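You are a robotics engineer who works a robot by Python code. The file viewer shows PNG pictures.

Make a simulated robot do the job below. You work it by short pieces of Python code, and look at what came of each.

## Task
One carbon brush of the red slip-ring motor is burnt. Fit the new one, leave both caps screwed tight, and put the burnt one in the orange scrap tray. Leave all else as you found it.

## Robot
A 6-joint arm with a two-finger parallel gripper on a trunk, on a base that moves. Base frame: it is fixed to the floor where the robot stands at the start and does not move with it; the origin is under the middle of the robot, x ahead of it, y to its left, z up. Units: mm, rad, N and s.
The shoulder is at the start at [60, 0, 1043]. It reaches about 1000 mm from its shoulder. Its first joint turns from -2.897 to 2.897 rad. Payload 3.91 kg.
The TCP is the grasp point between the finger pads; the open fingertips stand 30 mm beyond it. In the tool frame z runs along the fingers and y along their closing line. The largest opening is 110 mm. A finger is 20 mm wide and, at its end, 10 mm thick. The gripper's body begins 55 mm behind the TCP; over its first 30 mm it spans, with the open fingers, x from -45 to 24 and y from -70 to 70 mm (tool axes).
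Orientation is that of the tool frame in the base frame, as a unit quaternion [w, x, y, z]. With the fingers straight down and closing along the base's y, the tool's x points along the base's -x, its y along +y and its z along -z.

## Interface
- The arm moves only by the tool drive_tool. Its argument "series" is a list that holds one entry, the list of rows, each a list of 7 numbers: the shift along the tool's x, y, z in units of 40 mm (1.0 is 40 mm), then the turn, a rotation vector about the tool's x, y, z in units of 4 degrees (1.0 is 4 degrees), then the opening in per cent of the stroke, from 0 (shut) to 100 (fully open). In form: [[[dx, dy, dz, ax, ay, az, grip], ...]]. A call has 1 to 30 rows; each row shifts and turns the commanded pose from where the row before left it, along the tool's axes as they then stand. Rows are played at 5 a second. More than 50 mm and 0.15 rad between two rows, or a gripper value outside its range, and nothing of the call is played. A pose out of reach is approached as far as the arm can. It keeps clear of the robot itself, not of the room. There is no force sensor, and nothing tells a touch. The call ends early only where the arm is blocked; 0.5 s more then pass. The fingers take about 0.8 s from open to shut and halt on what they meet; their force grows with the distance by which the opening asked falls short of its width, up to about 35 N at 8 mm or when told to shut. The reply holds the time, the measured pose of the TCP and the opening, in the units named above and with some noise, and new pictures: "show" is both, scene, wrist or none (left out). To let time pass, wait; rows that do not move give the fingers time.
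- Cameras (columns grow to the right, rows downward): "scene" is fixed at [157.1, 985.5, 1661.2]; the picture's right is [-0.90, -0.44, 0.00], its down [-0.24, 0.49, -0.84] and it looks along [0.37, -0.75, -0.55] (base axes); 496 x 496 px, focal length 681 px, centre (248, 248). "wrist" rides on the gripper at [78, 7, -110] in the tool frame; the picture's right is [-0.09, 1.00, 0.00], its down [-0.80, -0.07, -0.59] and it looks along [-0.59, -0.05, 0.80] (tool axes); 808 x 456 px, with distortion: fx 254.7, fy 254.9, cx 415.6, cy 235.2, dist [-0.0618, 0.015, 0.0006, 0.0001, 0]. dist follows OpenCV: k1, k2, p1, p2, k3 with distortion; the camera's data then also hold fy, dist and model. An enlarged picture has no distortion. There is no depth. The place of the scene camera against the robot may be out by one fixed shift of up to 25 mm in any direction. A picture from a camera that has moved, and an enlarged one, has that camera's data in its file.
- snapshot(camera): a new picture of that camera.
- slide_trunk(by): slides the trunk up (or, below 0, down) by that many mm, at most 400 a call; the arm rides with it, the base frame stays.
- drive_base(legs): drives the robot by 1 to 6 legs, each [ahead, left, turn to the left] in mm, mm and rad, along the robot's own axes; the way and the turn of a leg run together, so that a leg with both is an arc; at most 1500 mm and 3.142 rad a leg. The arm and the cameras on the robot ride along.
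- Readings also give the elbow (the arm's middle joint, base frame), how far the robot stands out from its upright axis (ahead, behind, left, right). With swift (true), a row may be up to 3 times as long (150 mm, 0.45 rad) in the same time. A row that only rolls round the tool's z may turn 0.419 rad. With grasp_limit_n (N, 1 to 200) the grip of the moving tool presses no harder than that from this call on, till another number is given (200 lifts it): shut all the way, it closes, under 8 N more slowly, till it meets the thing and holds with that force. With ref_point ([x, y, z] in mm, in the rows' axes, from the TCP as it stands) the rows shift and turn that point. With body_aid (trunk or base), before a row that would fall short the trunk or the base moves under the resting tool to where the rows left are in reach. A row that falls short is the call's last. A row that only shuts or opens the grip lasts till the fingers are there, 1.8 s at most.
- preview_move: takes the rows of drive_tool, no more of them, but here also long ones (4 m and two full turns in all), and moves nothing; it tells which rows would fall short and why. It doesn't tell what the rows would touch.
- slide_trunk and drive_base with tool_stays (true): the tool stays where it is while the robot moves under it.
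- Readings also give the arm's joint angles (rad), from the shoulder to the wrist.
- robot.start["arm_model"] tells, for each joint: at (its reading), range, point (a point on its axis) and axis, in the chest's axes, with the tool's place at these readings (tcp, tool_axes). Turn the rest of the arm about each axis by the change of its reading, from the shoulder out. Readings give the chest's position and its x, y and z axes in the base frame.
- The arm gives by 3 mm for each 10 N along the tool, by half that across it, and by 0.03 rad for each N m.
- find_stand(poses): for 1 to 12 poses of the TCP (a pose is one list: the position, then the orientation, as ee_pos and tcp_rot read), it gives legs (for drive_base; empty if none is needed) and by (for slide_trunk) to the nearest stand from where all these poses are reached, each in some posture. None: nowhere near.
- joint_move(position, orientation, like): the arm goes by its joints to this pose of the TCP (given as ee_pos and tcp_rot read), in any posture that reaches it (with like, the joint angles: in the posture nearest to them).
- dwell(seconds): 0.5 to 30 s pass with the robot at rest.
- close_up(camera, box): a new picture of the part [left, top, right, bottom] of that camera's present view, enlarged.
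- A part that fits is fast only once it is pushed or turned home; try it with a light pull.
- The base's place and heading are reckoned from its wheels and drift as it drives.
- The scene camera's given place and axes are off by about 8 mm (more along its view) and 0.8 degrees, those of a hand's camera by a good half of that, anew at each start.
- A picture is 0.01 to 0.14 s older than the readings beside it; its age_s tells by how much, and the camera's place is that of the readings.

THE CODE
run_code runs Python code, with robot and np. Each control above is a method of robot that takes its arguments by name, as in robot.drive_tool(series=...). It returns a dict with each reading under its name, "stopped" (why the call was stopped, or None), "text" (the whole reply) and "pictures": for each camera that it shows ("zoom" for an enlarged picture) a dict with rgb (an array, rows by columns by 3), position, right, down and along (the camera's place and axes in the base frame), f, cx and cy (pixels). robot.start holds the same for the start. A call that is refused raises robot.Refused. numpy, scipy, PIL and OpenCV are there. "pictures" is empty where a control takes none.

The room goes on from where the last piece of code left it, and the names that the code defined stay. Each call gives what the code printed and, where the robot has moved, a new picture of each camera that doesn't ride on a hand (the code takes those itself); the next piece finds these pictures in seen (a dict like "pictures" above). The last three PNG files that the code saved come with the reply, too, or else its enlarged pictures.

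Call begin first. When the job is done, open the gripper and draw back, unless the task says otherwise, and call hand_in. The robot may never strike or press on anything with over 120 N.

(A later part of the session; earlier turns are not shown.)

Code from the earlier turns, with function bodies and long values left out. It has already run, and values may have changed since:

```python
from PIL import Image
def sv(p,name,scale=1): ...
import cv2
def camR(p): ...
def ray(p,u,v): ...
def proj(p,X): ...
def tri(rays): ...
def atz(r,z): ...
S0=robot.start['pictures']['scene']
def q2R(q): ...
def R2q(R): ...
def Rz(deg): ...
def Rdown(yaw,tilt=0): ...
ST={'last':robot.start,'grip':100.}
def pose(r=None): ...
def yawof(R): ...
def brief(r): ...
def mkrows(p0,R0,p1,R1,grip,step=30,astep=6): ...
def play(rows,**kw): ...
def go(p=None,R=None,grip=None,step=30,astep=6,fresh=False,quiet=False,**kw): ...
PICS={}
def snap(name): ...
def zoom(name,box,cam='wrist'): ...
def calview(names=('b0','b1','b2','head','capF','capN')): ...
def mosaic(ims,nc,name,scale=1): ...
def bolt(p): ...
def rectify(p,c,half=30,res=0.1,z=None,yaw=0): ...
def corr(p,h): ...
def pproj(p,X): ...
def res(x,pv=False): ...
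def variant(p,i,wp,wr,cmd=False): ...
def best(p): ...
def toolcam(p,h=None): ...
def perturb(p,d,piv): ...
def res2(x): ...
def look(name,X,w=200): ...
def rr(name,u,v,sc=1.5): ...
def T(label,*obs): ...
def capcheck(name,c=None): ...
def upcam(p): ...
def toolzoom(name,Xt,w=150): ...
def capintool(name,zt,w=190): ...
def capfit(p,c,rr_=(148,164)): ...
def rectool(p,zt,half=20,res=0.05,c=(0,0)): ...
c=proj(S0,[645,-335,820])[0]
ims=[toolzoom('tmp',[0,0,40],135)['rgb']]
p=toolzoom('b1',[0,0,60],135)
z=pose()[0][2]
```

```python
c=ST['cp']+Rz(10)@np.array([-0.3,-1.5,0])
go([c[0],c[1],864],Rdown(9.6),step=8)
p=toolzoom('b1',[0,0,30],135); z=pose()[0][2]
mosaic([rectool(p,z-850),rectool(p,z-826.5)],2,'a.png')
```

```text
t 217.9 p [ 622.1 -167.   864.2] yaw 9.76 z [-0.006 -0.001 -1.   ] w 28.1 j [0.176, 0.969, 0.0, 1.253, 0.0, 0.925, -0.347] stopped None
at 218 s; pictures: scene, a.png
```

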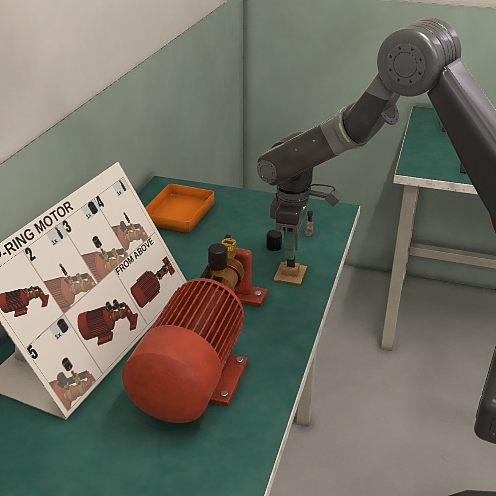

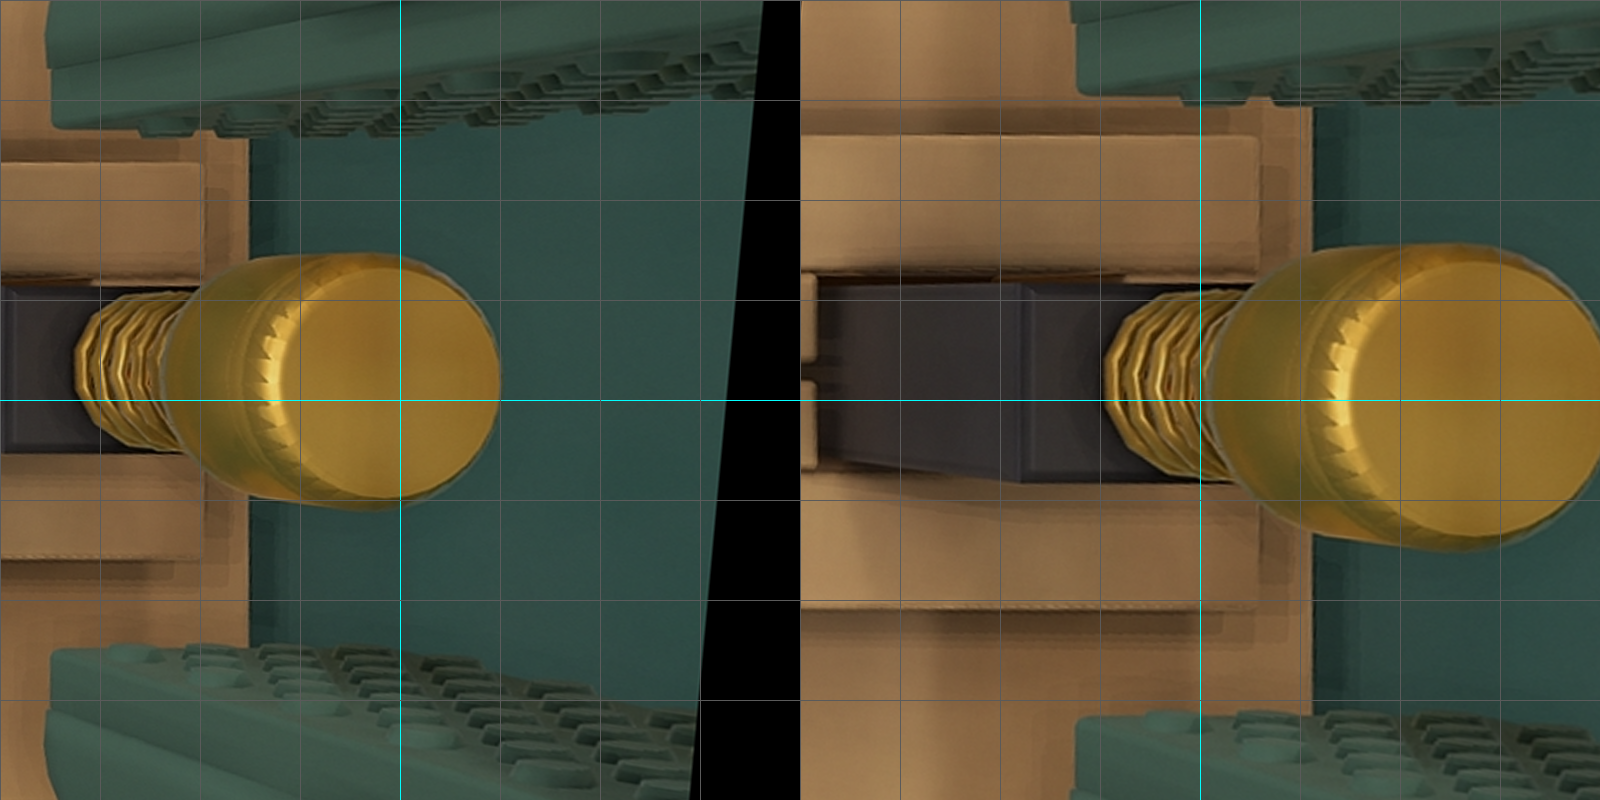

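```python
go(ST['cp']+Rz(10)@np.array([-0.6,0.7,0]))
go(grip=0,grasp_limit_n=25)
ims=[toolzoom('f0',[0,0,50],135)['rgb']]
go(ST['cp']+[0,0,24],step=4)
ims.append(toolzoom('f1',[0,0,50],135)['rgb'])
go(ST['cp']+[0,0,30],step=10)
p=toolzoom('f2',[0,0,50],135); ims.append(p['rgb']); ims.append(PICS['e3']['rgb'])
mosaic(ims,2,'a.png')
c=proj(S0,[621,-165,830])[0]
sv(zoom('s',[c[0]-42,c[1]-42,c[0]+41,c[1]+41],'scene'),'b.png',1.5)
```

```text
t 218.2 p [ 620.9 -166.7  864.8] yaw 9.76 z [-0.006 -0.001 -1.   ] w 28.1 j [0.176, 0.967, 0.0, 1.258, 0.0, 0.923, -0.347] stopped None
t 219.8 p [ 620.5 -166.2  865.2] yaw 9.76 z [-0.004 -0.004 -1.   ] w 11.9 j [0.175, 0.965, 0.0, 1.262, -0.005, 0.918, -0.342] stopped None
t 221.3 p [ 620.7 -165.   887.7] yaw 9.76 z [-0.004 -0.004 -1.   ] w 11.9 j [0.173, 0.925, 0.0, 1.258, -0.007, 0.96, -0.339] stopped None
t 222.5 p [ 621.2 -167.4  917.5] yaw 9.76 z [-0.006 -0.004 -1.   ] w 11.9 j [0.175, 0.883, 0.0, 1.241, -0.007, 1.021, -0.342] stopped None
at 223 s; pictures: scene, a.png, b.png
```

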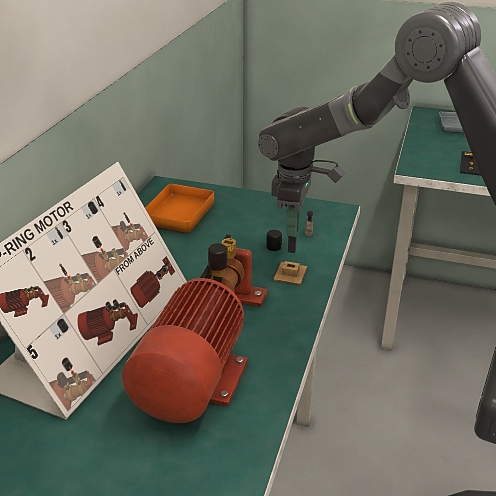

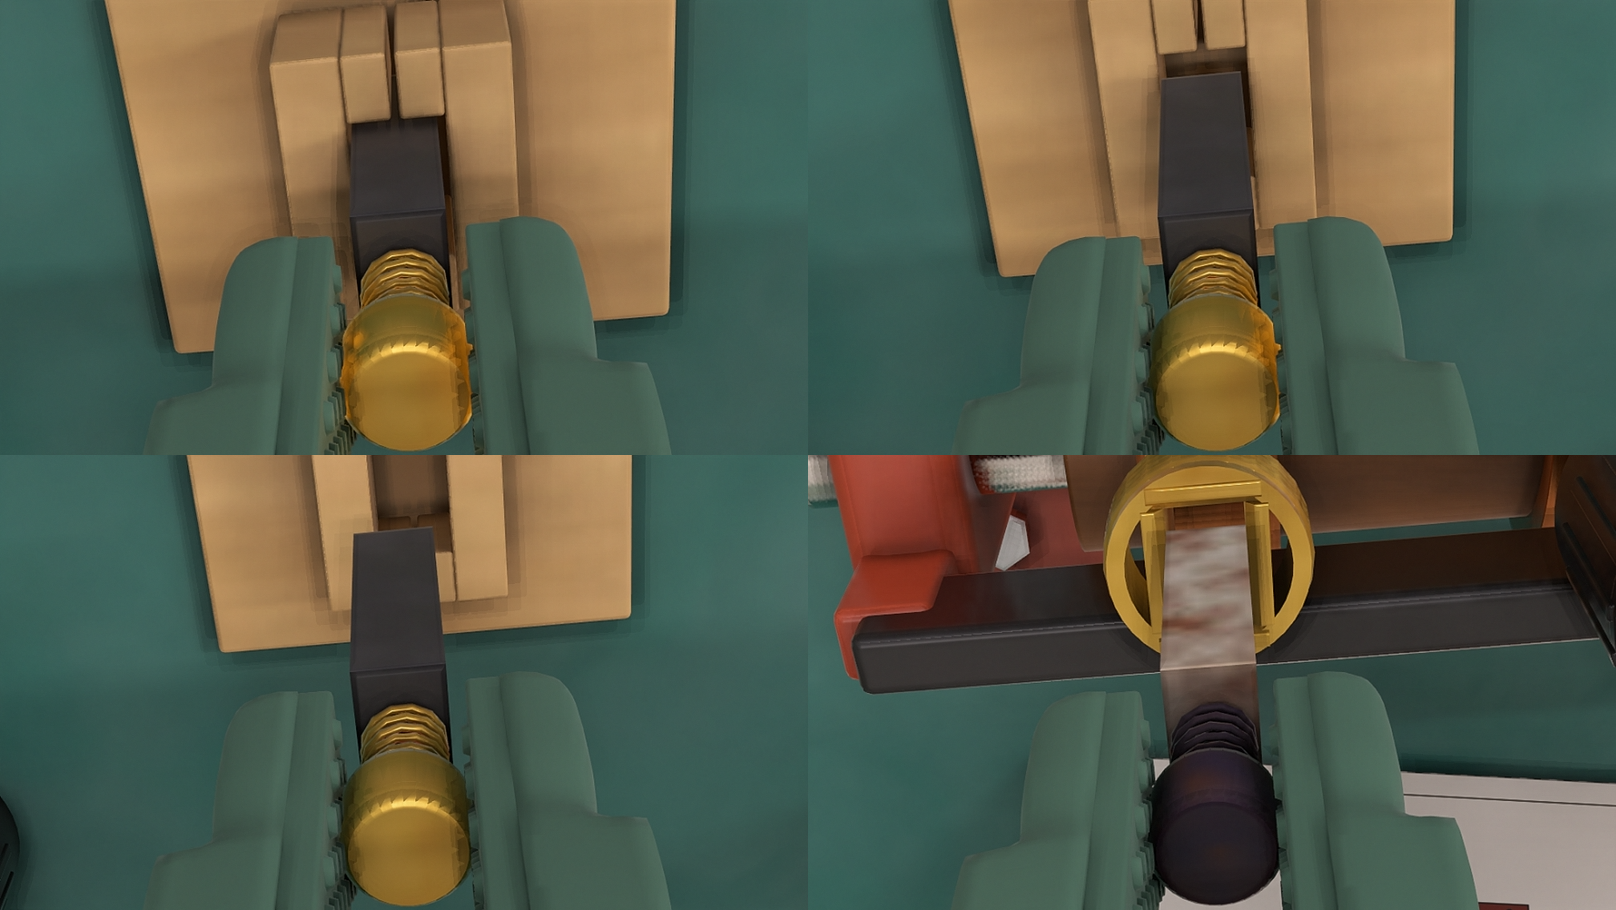

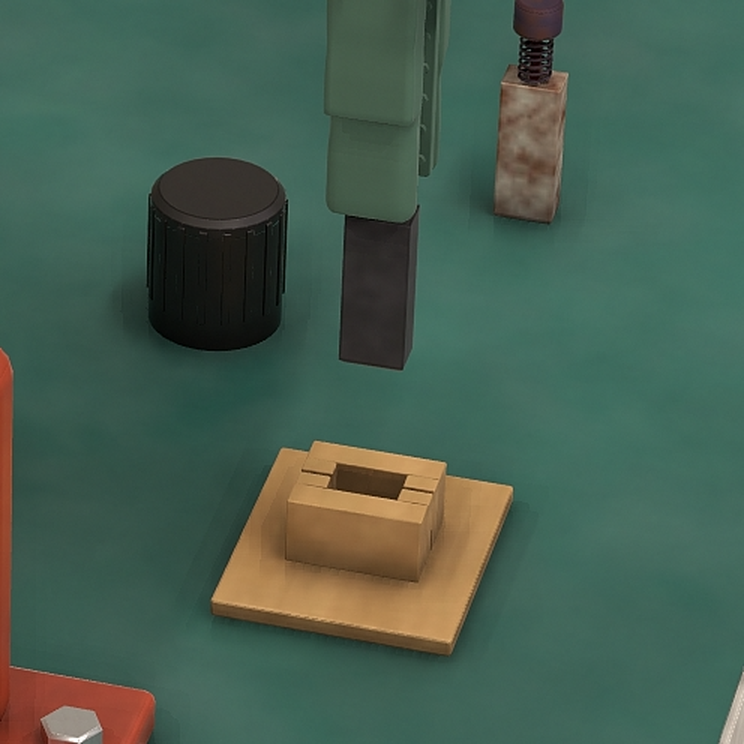

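```python
go([625,-160,1070],Rdown(10),quiet=True)
go([681.7,7,1070],quiet=True)
go([681.7,7,1040],step=10)
go([681.7,7,1030],step=5)
def cmpv():
    p=toolzoom('i',[0,0,50],135); s=zoom('s',[190,195,273,278],'scene')
    mosaic([np.asarray(p['rgb'])[:280,250:560],np.asarray(PICS['e3']['rgb'])[:280,250:560]],2,'a.png',2.5)
    mosaic([np.asarray(s['rgb'])[140:330,160:310],np.asarray(PICS['sref']['rgb'])[140:330,160:310]],2,'b.png',4.5)
cmpv()
```

```text
t 226.8 p [ 682.2    8.8 1039.3] yaw 10.21 z [-0.004  0.004 -1.   ] w 11.9 j [-0.117, 0.812, 0.0, 0.984, 0.003, 1.349, -0.063] stopped None
t 227.5 p [ 682.     7.4 1029.5] yaw 10.21 z [-0.004  0.004 -1.   ] w 11.9 j [-0.117, 0.82, 0.0, 0.998, 0.002, 1.326, -0.063] stopped None
at 228 s; pictures: scene, a.png, b.png
```

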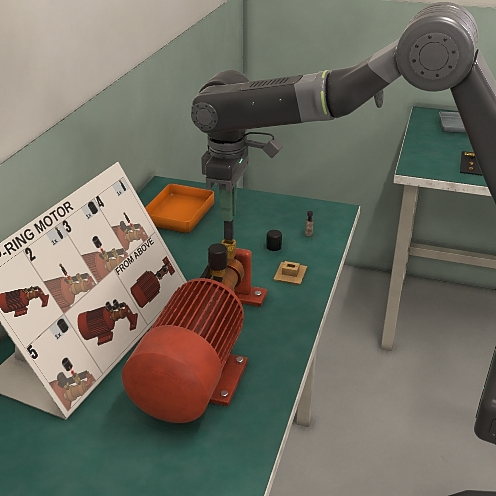

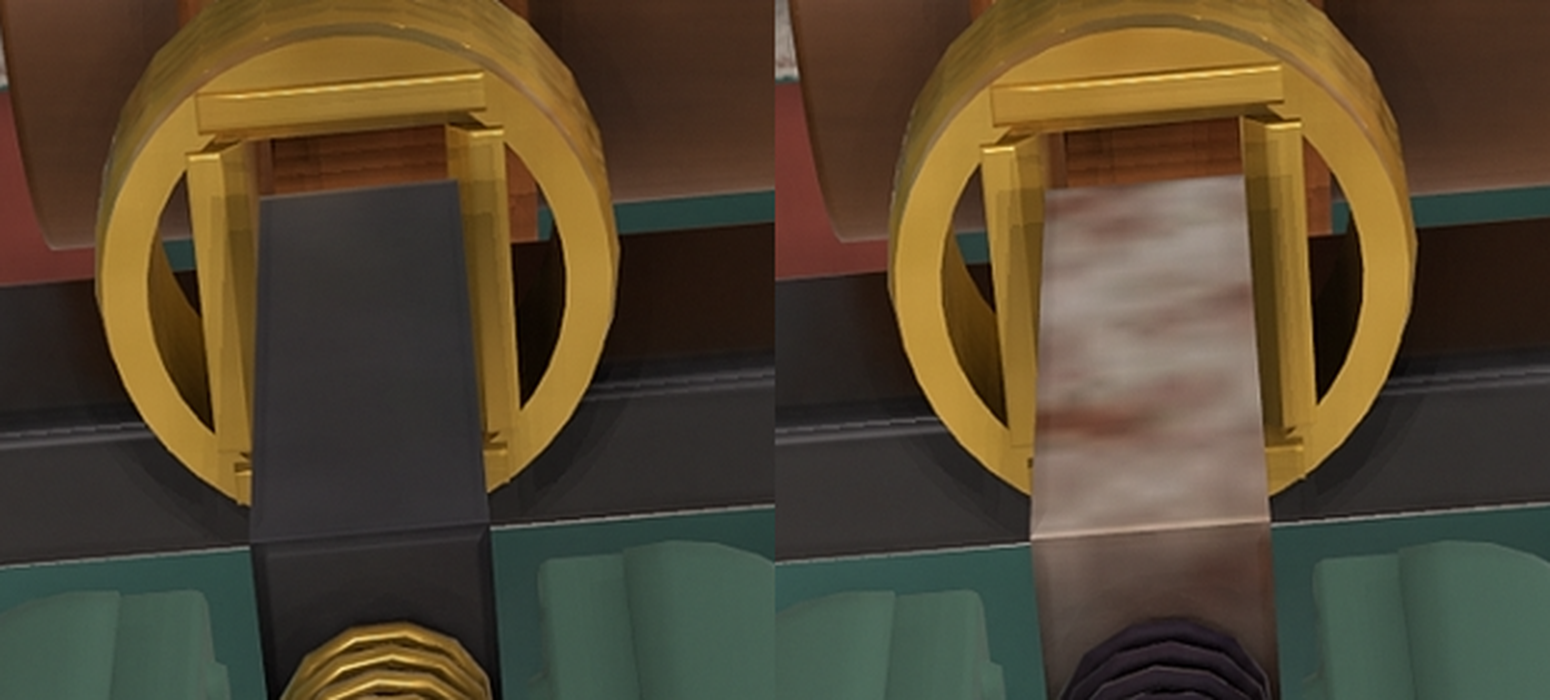

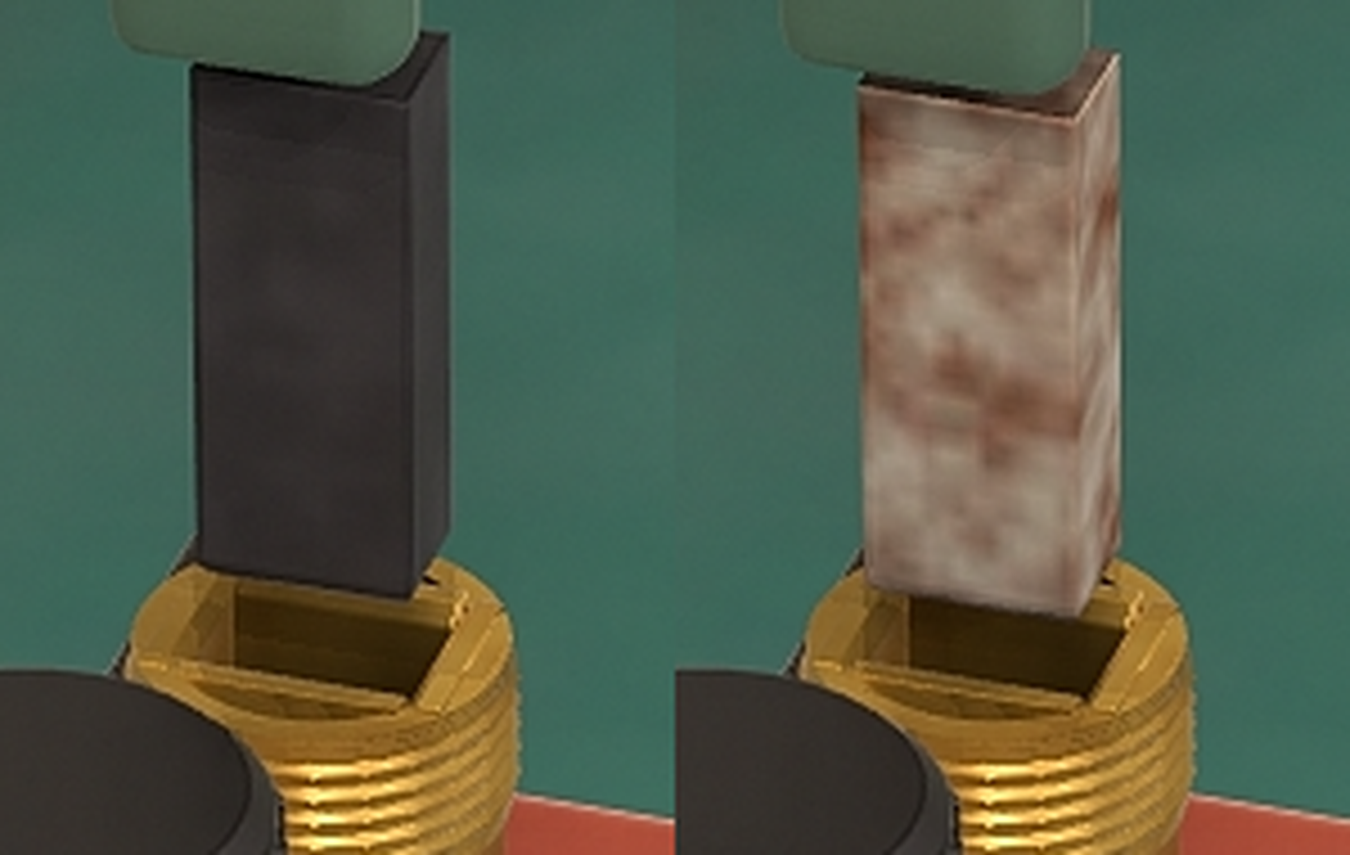

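```python
go([681.9,6.6,1025],Rdown(9.2),step=3)
cmpv()
Image.open('a.png').save('c.png')
for z in (1022,1019,1016):
    r=go([681.9,6.6,z],step=2)
    if r['ee_pos'][2]-z>1.5: print('held'); break
cmpv()
```

```text
t 228.4 p [ 683.     8.3 1026.3] yaw 9.76 z [-0.006  0.001 -1.   ] w 11.9 j [-0.117, 0.827, 0.0, 0.998, 0.002, 1.319, -0.054] stopped None
t 229.0 p [ 681.8    7.7 1022. ] yaw 9.76 z [-0.004  0.002 -1.   ] w 11.9 j [-0.117, 0.827, 0.0, 1.007, 0.002, 1.309, -0.054] stopped None
t 229.7 p [ 682.8    7.1 1019.4] yaw 9.76 z [-0.006  0.001 -1.   ] w 11.9 j [-0.115, 0.833, 0.0, 1.009, 0.002, 1.306, -0.054] stopped None
t 230.5 p [ 682.3    7.  1014.9] yaw 9.76 z [-0.006  0.001 -1.   ] w 11.9 j [-0.115, 0.836, 0.0, 1.011, 0.003, 1.299, -0.056] stopped None
at 231 s; pictures: scene, c.png, a.png, b.png
```

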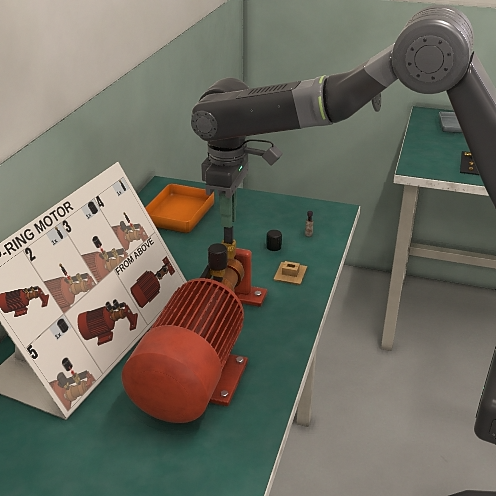

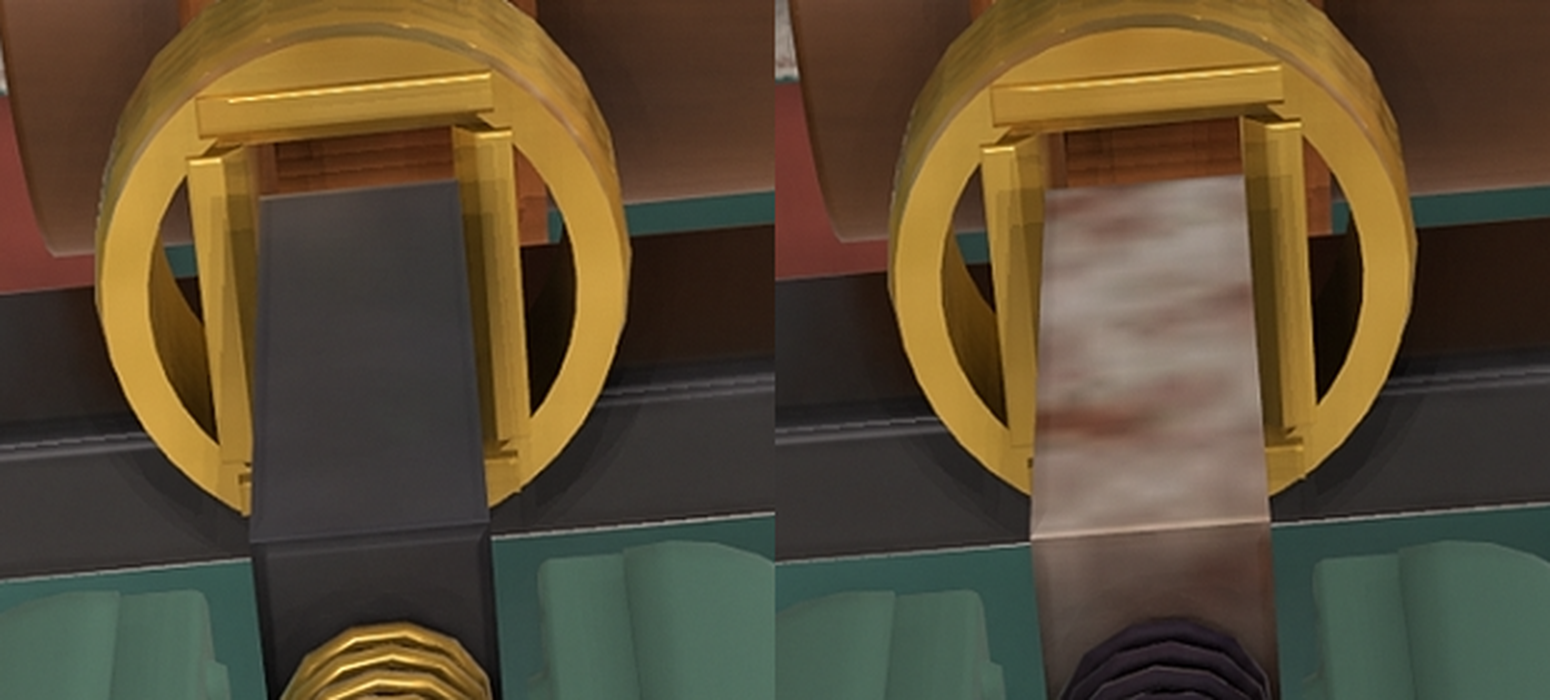

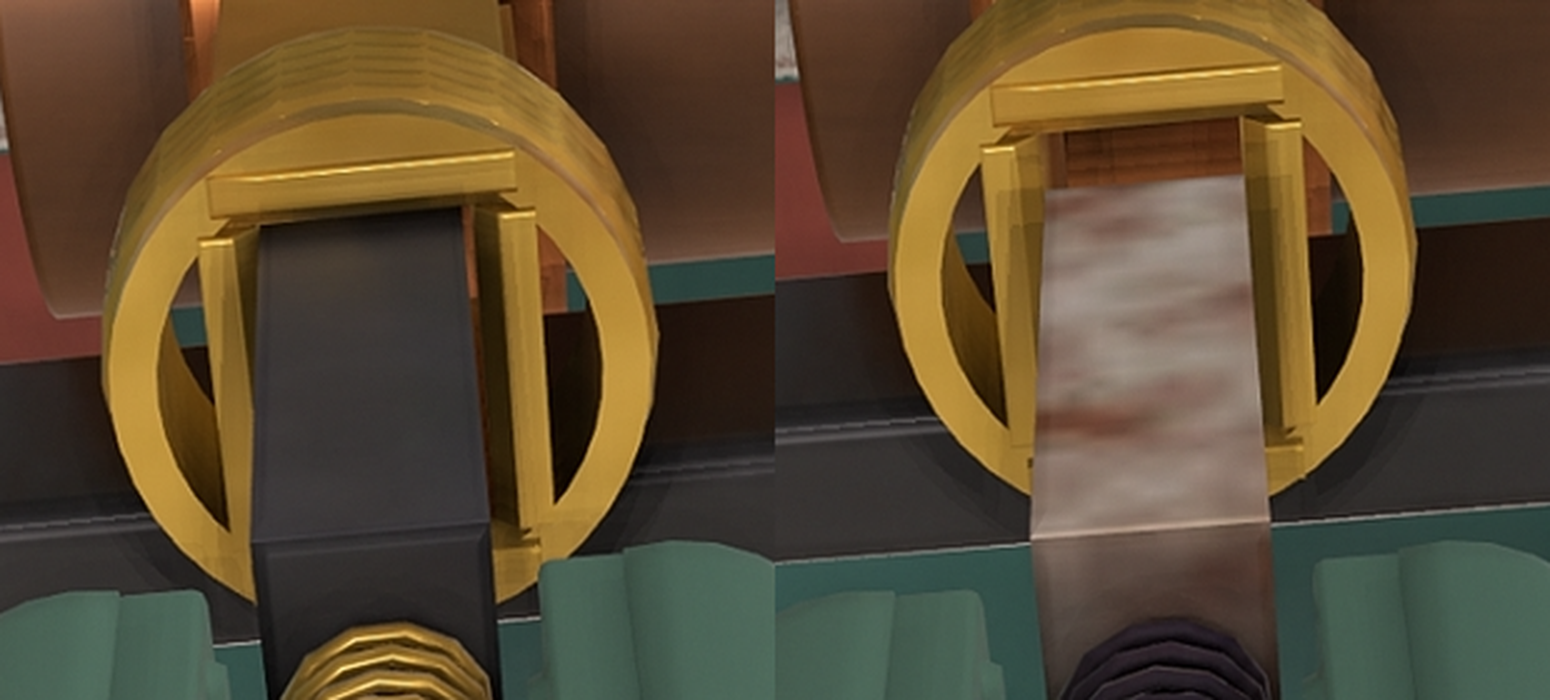

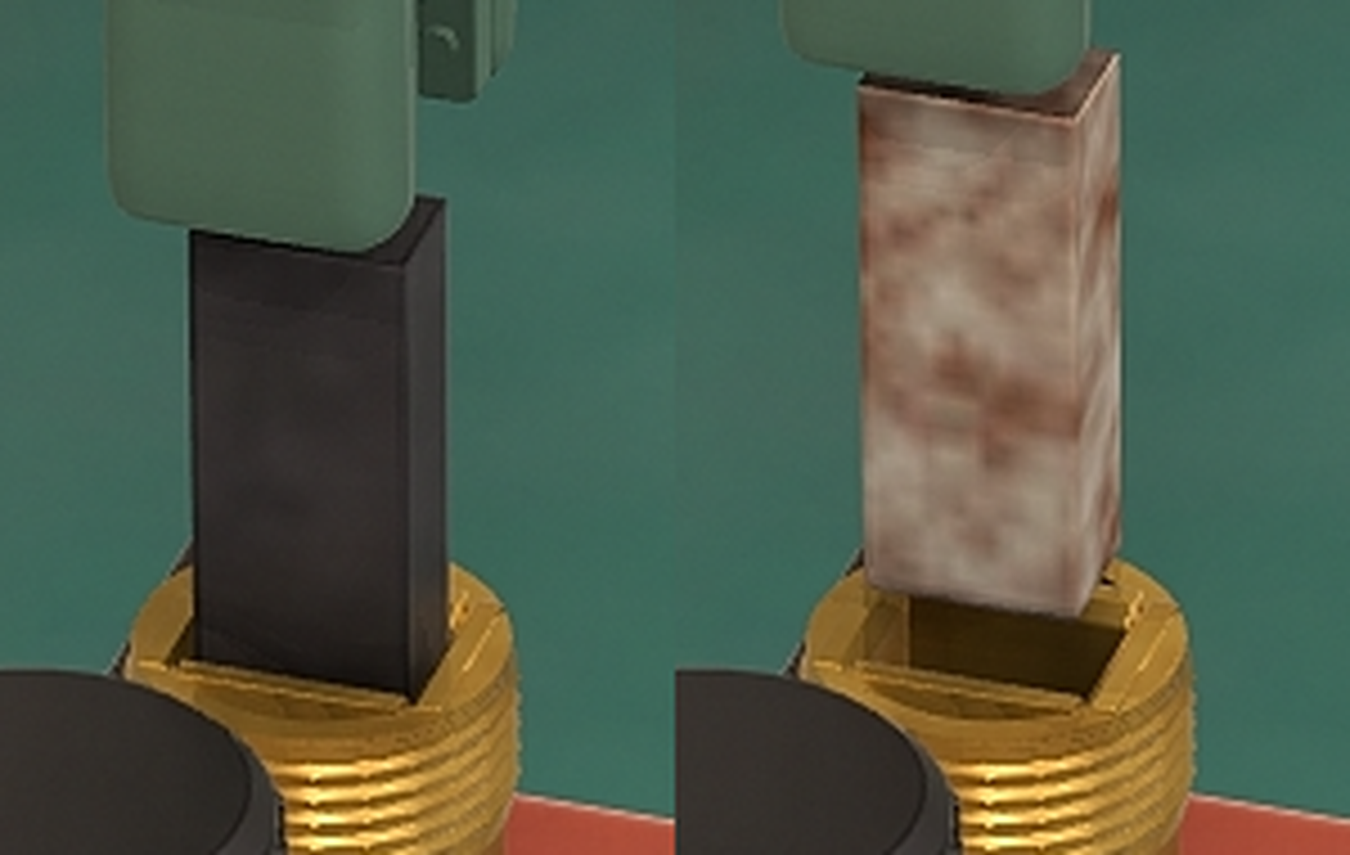

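```python
for z in (1008,1000,992,985,980,977.5,976,974.5):
    r=go([681.9,6.9,z],step=3)
    if r['ee_pos'][2]-z>1.6: print('held'); break
p=toolzoom('i',[0,0,40],135)
mosaic([p['rgb'],PICS['e0']['rgb']],2,'a.png')
sv(zoom('s',[190,205,273,288],'scene'),'b.png',2)
```

```text
t 231.5 p [ 682.3    7.2 1008. ] yaw 9.76 z [-0.004 -0.    -1.   ] w 11.9 j [-0.119, 0.843, 0.0, 1.023, 0.0, 1.279, -0.052] stopped None
t 232.4 p [682.9   9.1 999.5] yaw 9.29 z [-0.002 -0.004 -1.   ] w 11.9 j [-0.119, 0.848, 0.0, 1.035, -0.003, 1.258, -0.042] stopped None
t 233.4 p [681.7   7.7 992.3] yaw 9.29 z [-0.002 -0.004 -1.   ] w 11.9 j [-0.119, 0.857, 0.0, 1.042, -0.003, 1.243, -0.042] stopped None
t 234.5 p [682.1   7.  984.1] yaw 9.29 z [-0.004 -0.002 -1.   ] w 11.9 j [-0.117, 0.867, 0.0, 1.047, 0.0, 1.229, -0.045] stopped None
t 235.1 p [681.3   6.9 979.7] yaw 9.29 z [-0.002 -0.002 -1.   ] w 11.9 j [-0.119, 0.871, 0.0, 1.054, -0.002, 1.216, -0.044] stopped None
t 235.5 p [681.6   8.1 976.4] yaw 9.29 z [-0.002 -0.002 -1.   ] w 11.9 j [-0.117, 0.874, 0.0, 1.056, -0.002, 1.213, -0.044] stopped None
t 235.8 p [681.5   8.2 976.4] yaw 9.29 z [-0.002 -0.002 -1.   ] w 11.9 j [-0.119, 0.874, 0.0, 1.056, -0.003, 1.211, -0.044] stopped None
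t 236.2 p [681.5   8.2 976.4] yaw 9.29 z [-0.002 -0.002 -1.   ] w 11.9 j [-0.119, 0.874, 0.0, 1.056, -0.002, 1.211, -0.044] stopped None
held
at 236 s; pictures: scene, a.png, b.png
```

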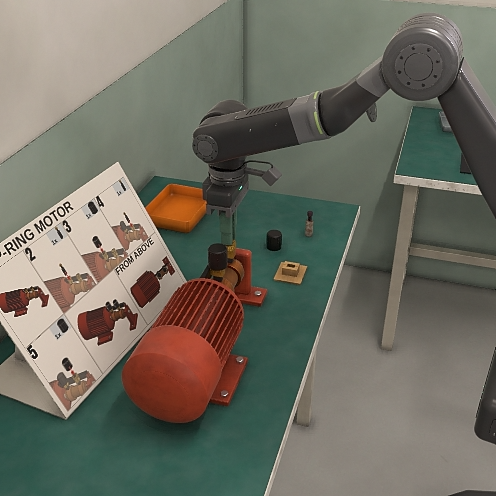

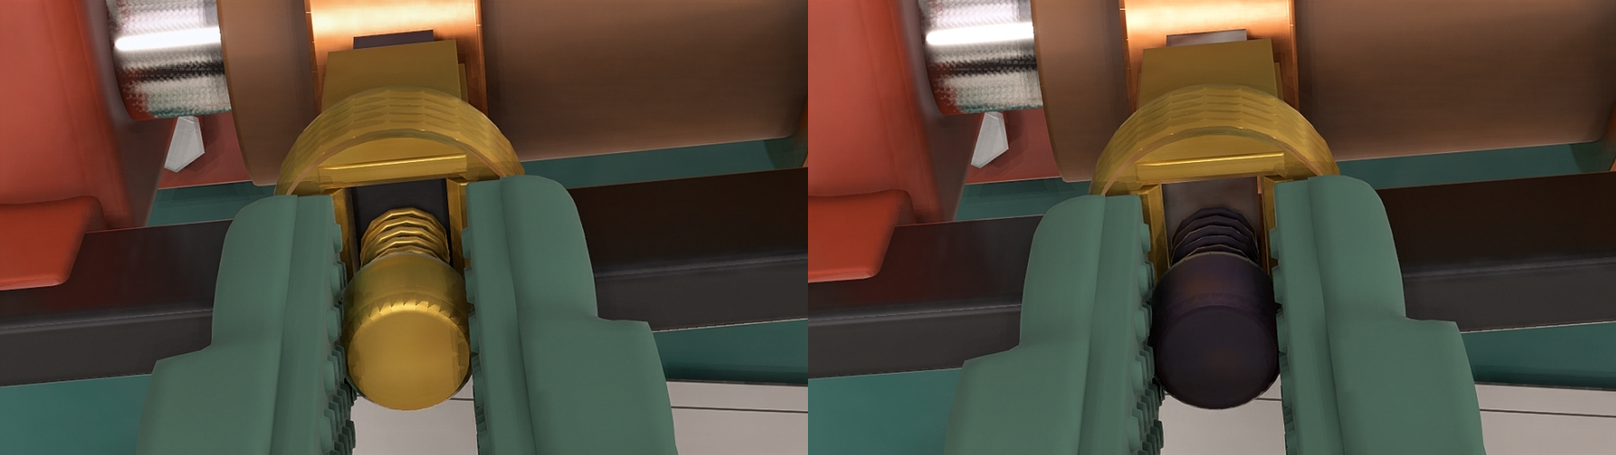

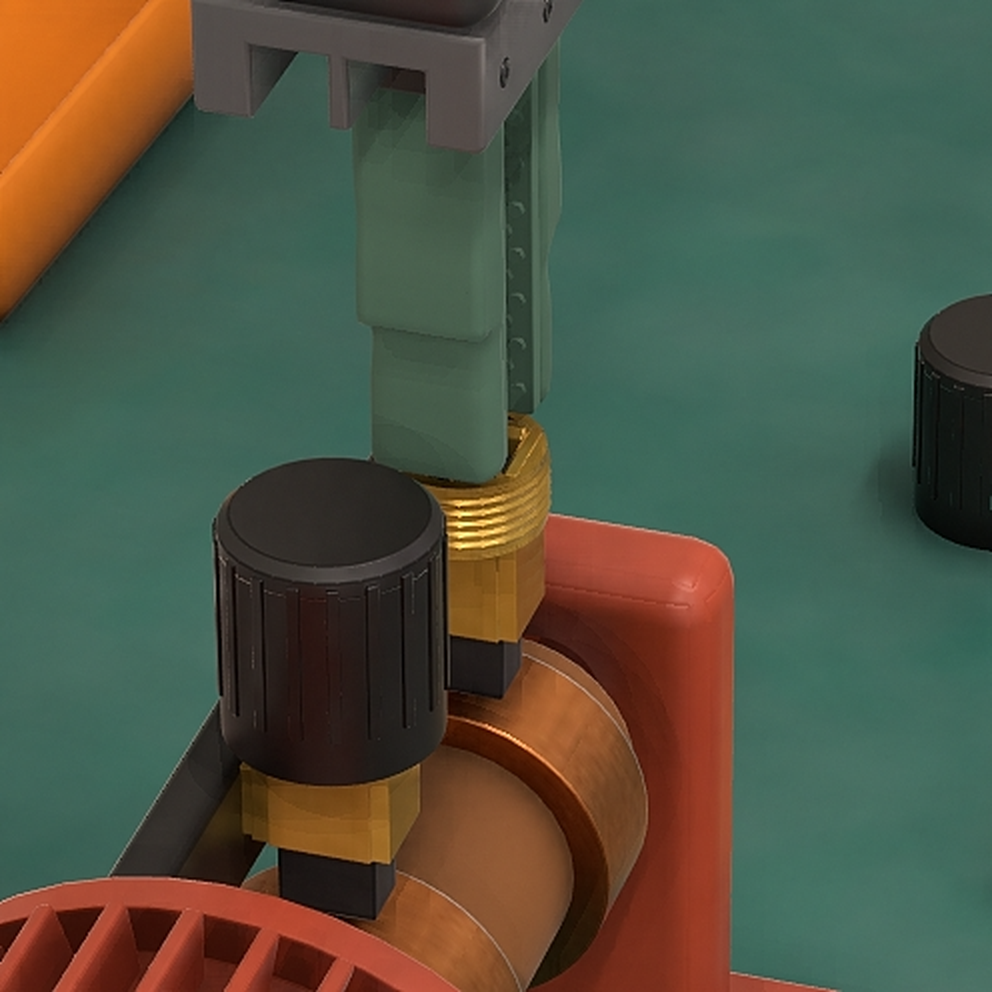

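```python
go([681.9,6.9,977]); go(grip=25)
go([681.9,6.9,1030],Rdown(10),step=10)
sv(zoom('s',[190,205,273,288],'scene'),'b.png',1.5)
go([690,-120,1030],grip=48,quiet=True)
go([700,-250,950],quiet=True)
go([700,-250,860],step=20)
p,X,X2=capintool('g',pose()[0][2]-817.5)
c=ST['cp']+ST['cR']@np.array([X2[0],X2[1],0])
go([c[0],c[1],818.5],step=10)
p,X,X2=capintool('g',pose()[0][2]-817.5); sv(p,'a.png')
```

```text
t 236.6 p [681.7   8.1 976.4] yaw 9.29 z [-0.004 -0.002 -1.   ] w 11.9 j [-0.117, 0.876, 0.0, 1.054, 0.0, 1.215, -0.045] stopped None
t 237.4 p [681.9   7.1 976.1] yaw 9.29 z [-0.004 -0.002 -1.   ] w 27.6 j [-0.117, 0.878, 0.0, 1.054, 0.0, 1.215, -0.045] stopped None
t 239.1 p [ 681.1    7.8 1028.4] yaw 10.33 z [-0.008 -0.001 -1.   ] w 27.6 j [-0.117, 0.824, 0.0, 0.997, 0.0, 1.328, -0.061] stopped None
t 243.8 p [ 701.4 -249.2  860.2] yaw 10.33 z [-0.004  0.002 -1.   ] w 52.7 j [0.278, 1.164, 0.0, 0.826, 0.0, 1.154, -0.456] stopped None
cap in tool (z assumed) [ 1.232 -0.197 42.7  ] r 15.57 s 5.42 (by radius) [ 1.557 -0.175 42.046]
t 245.2 p [ 699.1 -248.1  817.8] yaw 10.33 z [-0.004  0.002 -1.   ] w 52.7 j [0.276, 1.222, 0.0, 0.838, 0.0, 1.086, -0.456] stopped None
cap in tool (z assumed) [-1.127 -1.414  0.3  ] r 15.61 s 5.59 (by radius) [-0.566 -1.367 -0.485]
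at 245 s; pictures: scene, b.png, a.png
```

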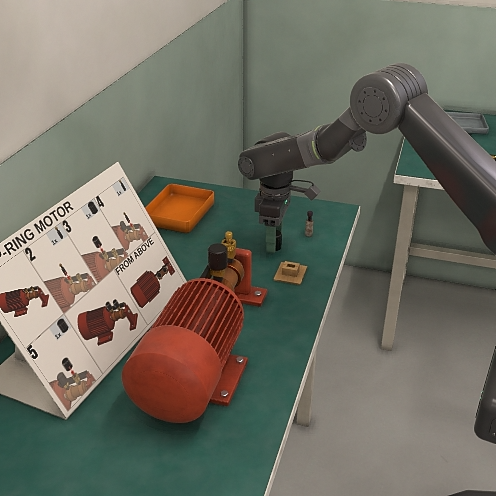

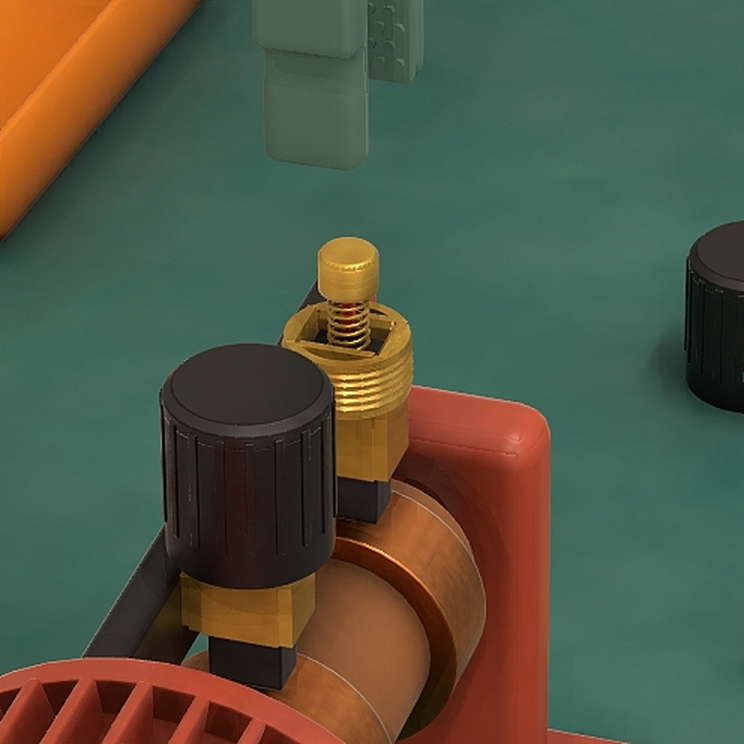

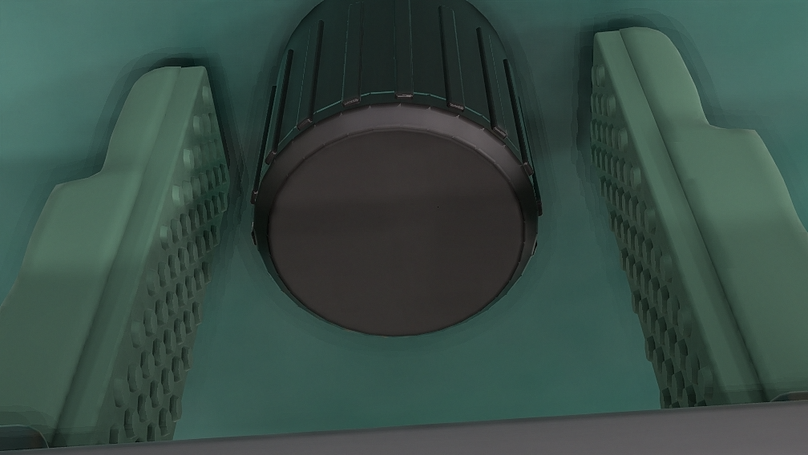

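```python
go(ST['cp']+ST['cR']@np.array([-0.6,-1.1,-0.8]))
go(grip=0,grasp_limit_n=200)
p,X,X2=capintool('g',0)
go(ST['cp']+[0,0,30],step=10,quiet=True)
go([700,-250,1040],quiet=True)
go([682.3,7.0,1040],quiet=True)
go(R=Rdown(160),astep=8)
go([682.3,7.0,1012],step=8)
p,X,X2=capintool('g',0)
sv(toolzoom('k1',[0,0,45],200),'a.png',1.3)
sv(zoom('s',[190,195,273,278],'scene'),'b.png',2)
```

```text
t 245.7 p [ 700.7 -250.3  818.7] yaw 10.33 z [-0.004  0.002 -1.   ] w 52.7 j [0.278, 1.223, 0.0, 0.829, 0.0, 1.091, -0.457] stopped None
t 247.1 p [ 700.2 -250.3  818.3] yaw 10.33 z [-0.006  0.003 -1.   ] w 33.5 j [0.279, 1.223, 0.0, 0.826, 0.002, 1.096, -0.459] stopped None
cap in tool (z assumed) [ 0.888 -0.044  0.   ] r 15.32 s 5.04 (by radius) [ 0.014 -0.103  1.251]
t 256.7 p [ 683.9    8.  1038.6] yaw 160.30 z [-0.004 -0.001 -1.   ] w 33.5 j [-0.119, 0.813, 0.0, 0.983, 0.0, 1.347, -2.679] stopped None
t 257.9 p [ 681.9    8.2 1010.1] yaw 160.08 z [-0.004  0.001 -1.   ] w 33.5 j [-0.119, 0.84, 0.0, 1.021, 0.0, 1.285, -2.676] stopped None
cap in tool (z assumed) [ 0.893 -0.06   0.   ] r 15.32 s 5.36 (by radius) [ 0.042 -0.118  1.218]
at 258 s; pictures: scene, a.png, b.png
```

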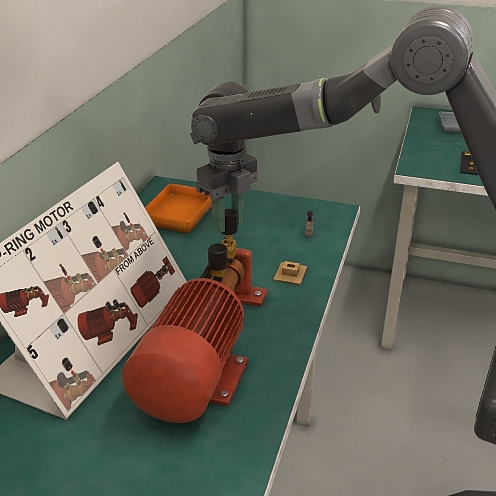

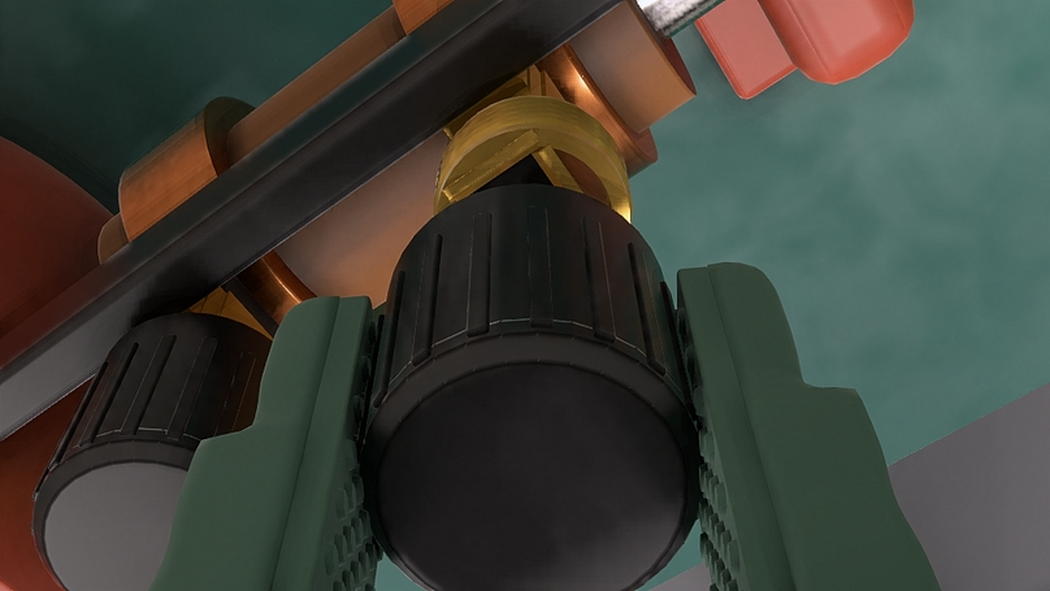

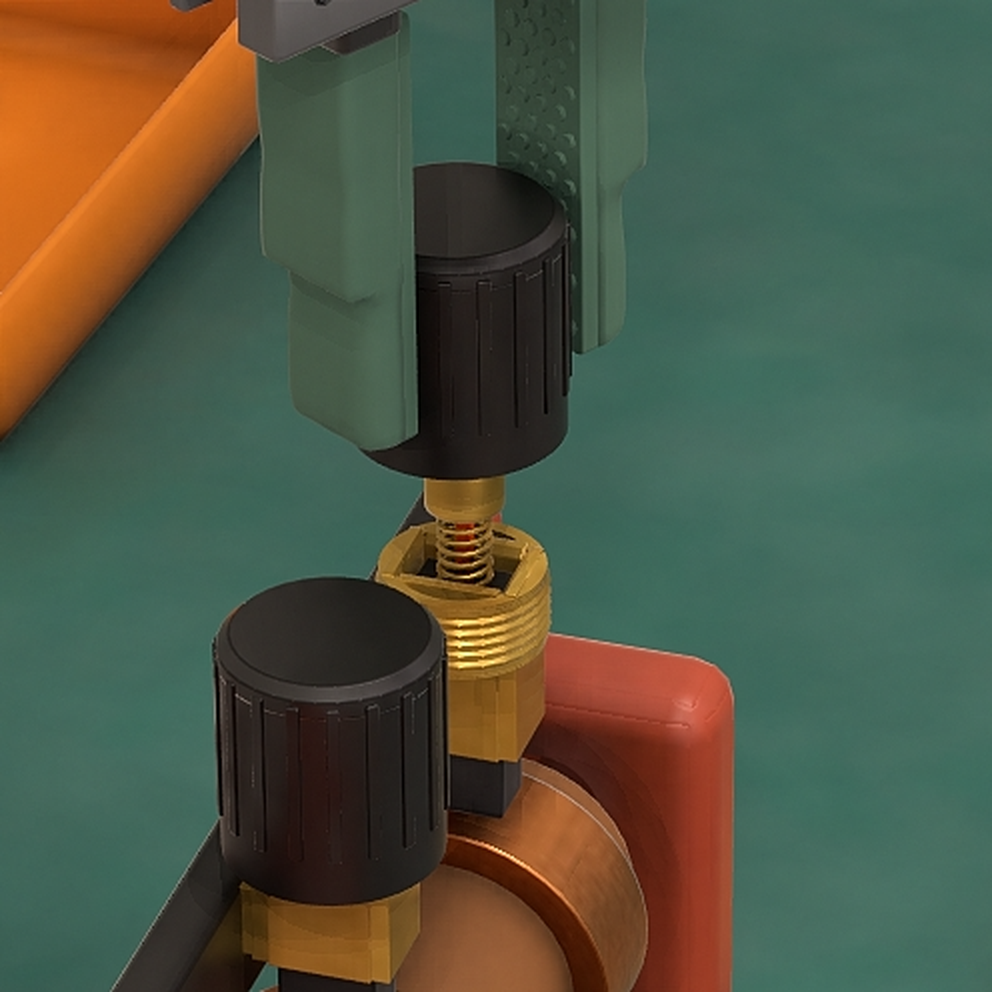

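```python
go([682.3,7.0,993],step=5)
p=toolzoom('k2',[0,0,45],135); z=pose()[0][2]
a=rectool(p,z-942.5,25,0.0625); cv2.circle(a,(400,400),int(13.9/.0625),(255,0,0),1)
b=rectool(p,39,25,0.0625); cv2.circle(b,(400,400),int(17/.0625),(255,0,0),1)
mosaic([a,b],2,'a.png')
sv(zoom('s',[190,195,273,278],'scene'),'b.png',2)
```

```text
t 258.9 p [682.    8.1 991.9] yaw 160.08 z [-0.004  0.001 -1.   ] w 33.5 j [-0.119, 0.859, 0.0, 1.038, 0.0, 1.246, -2.676] stopped None
at 259 s; pictures: scene, a.png, b.png
```

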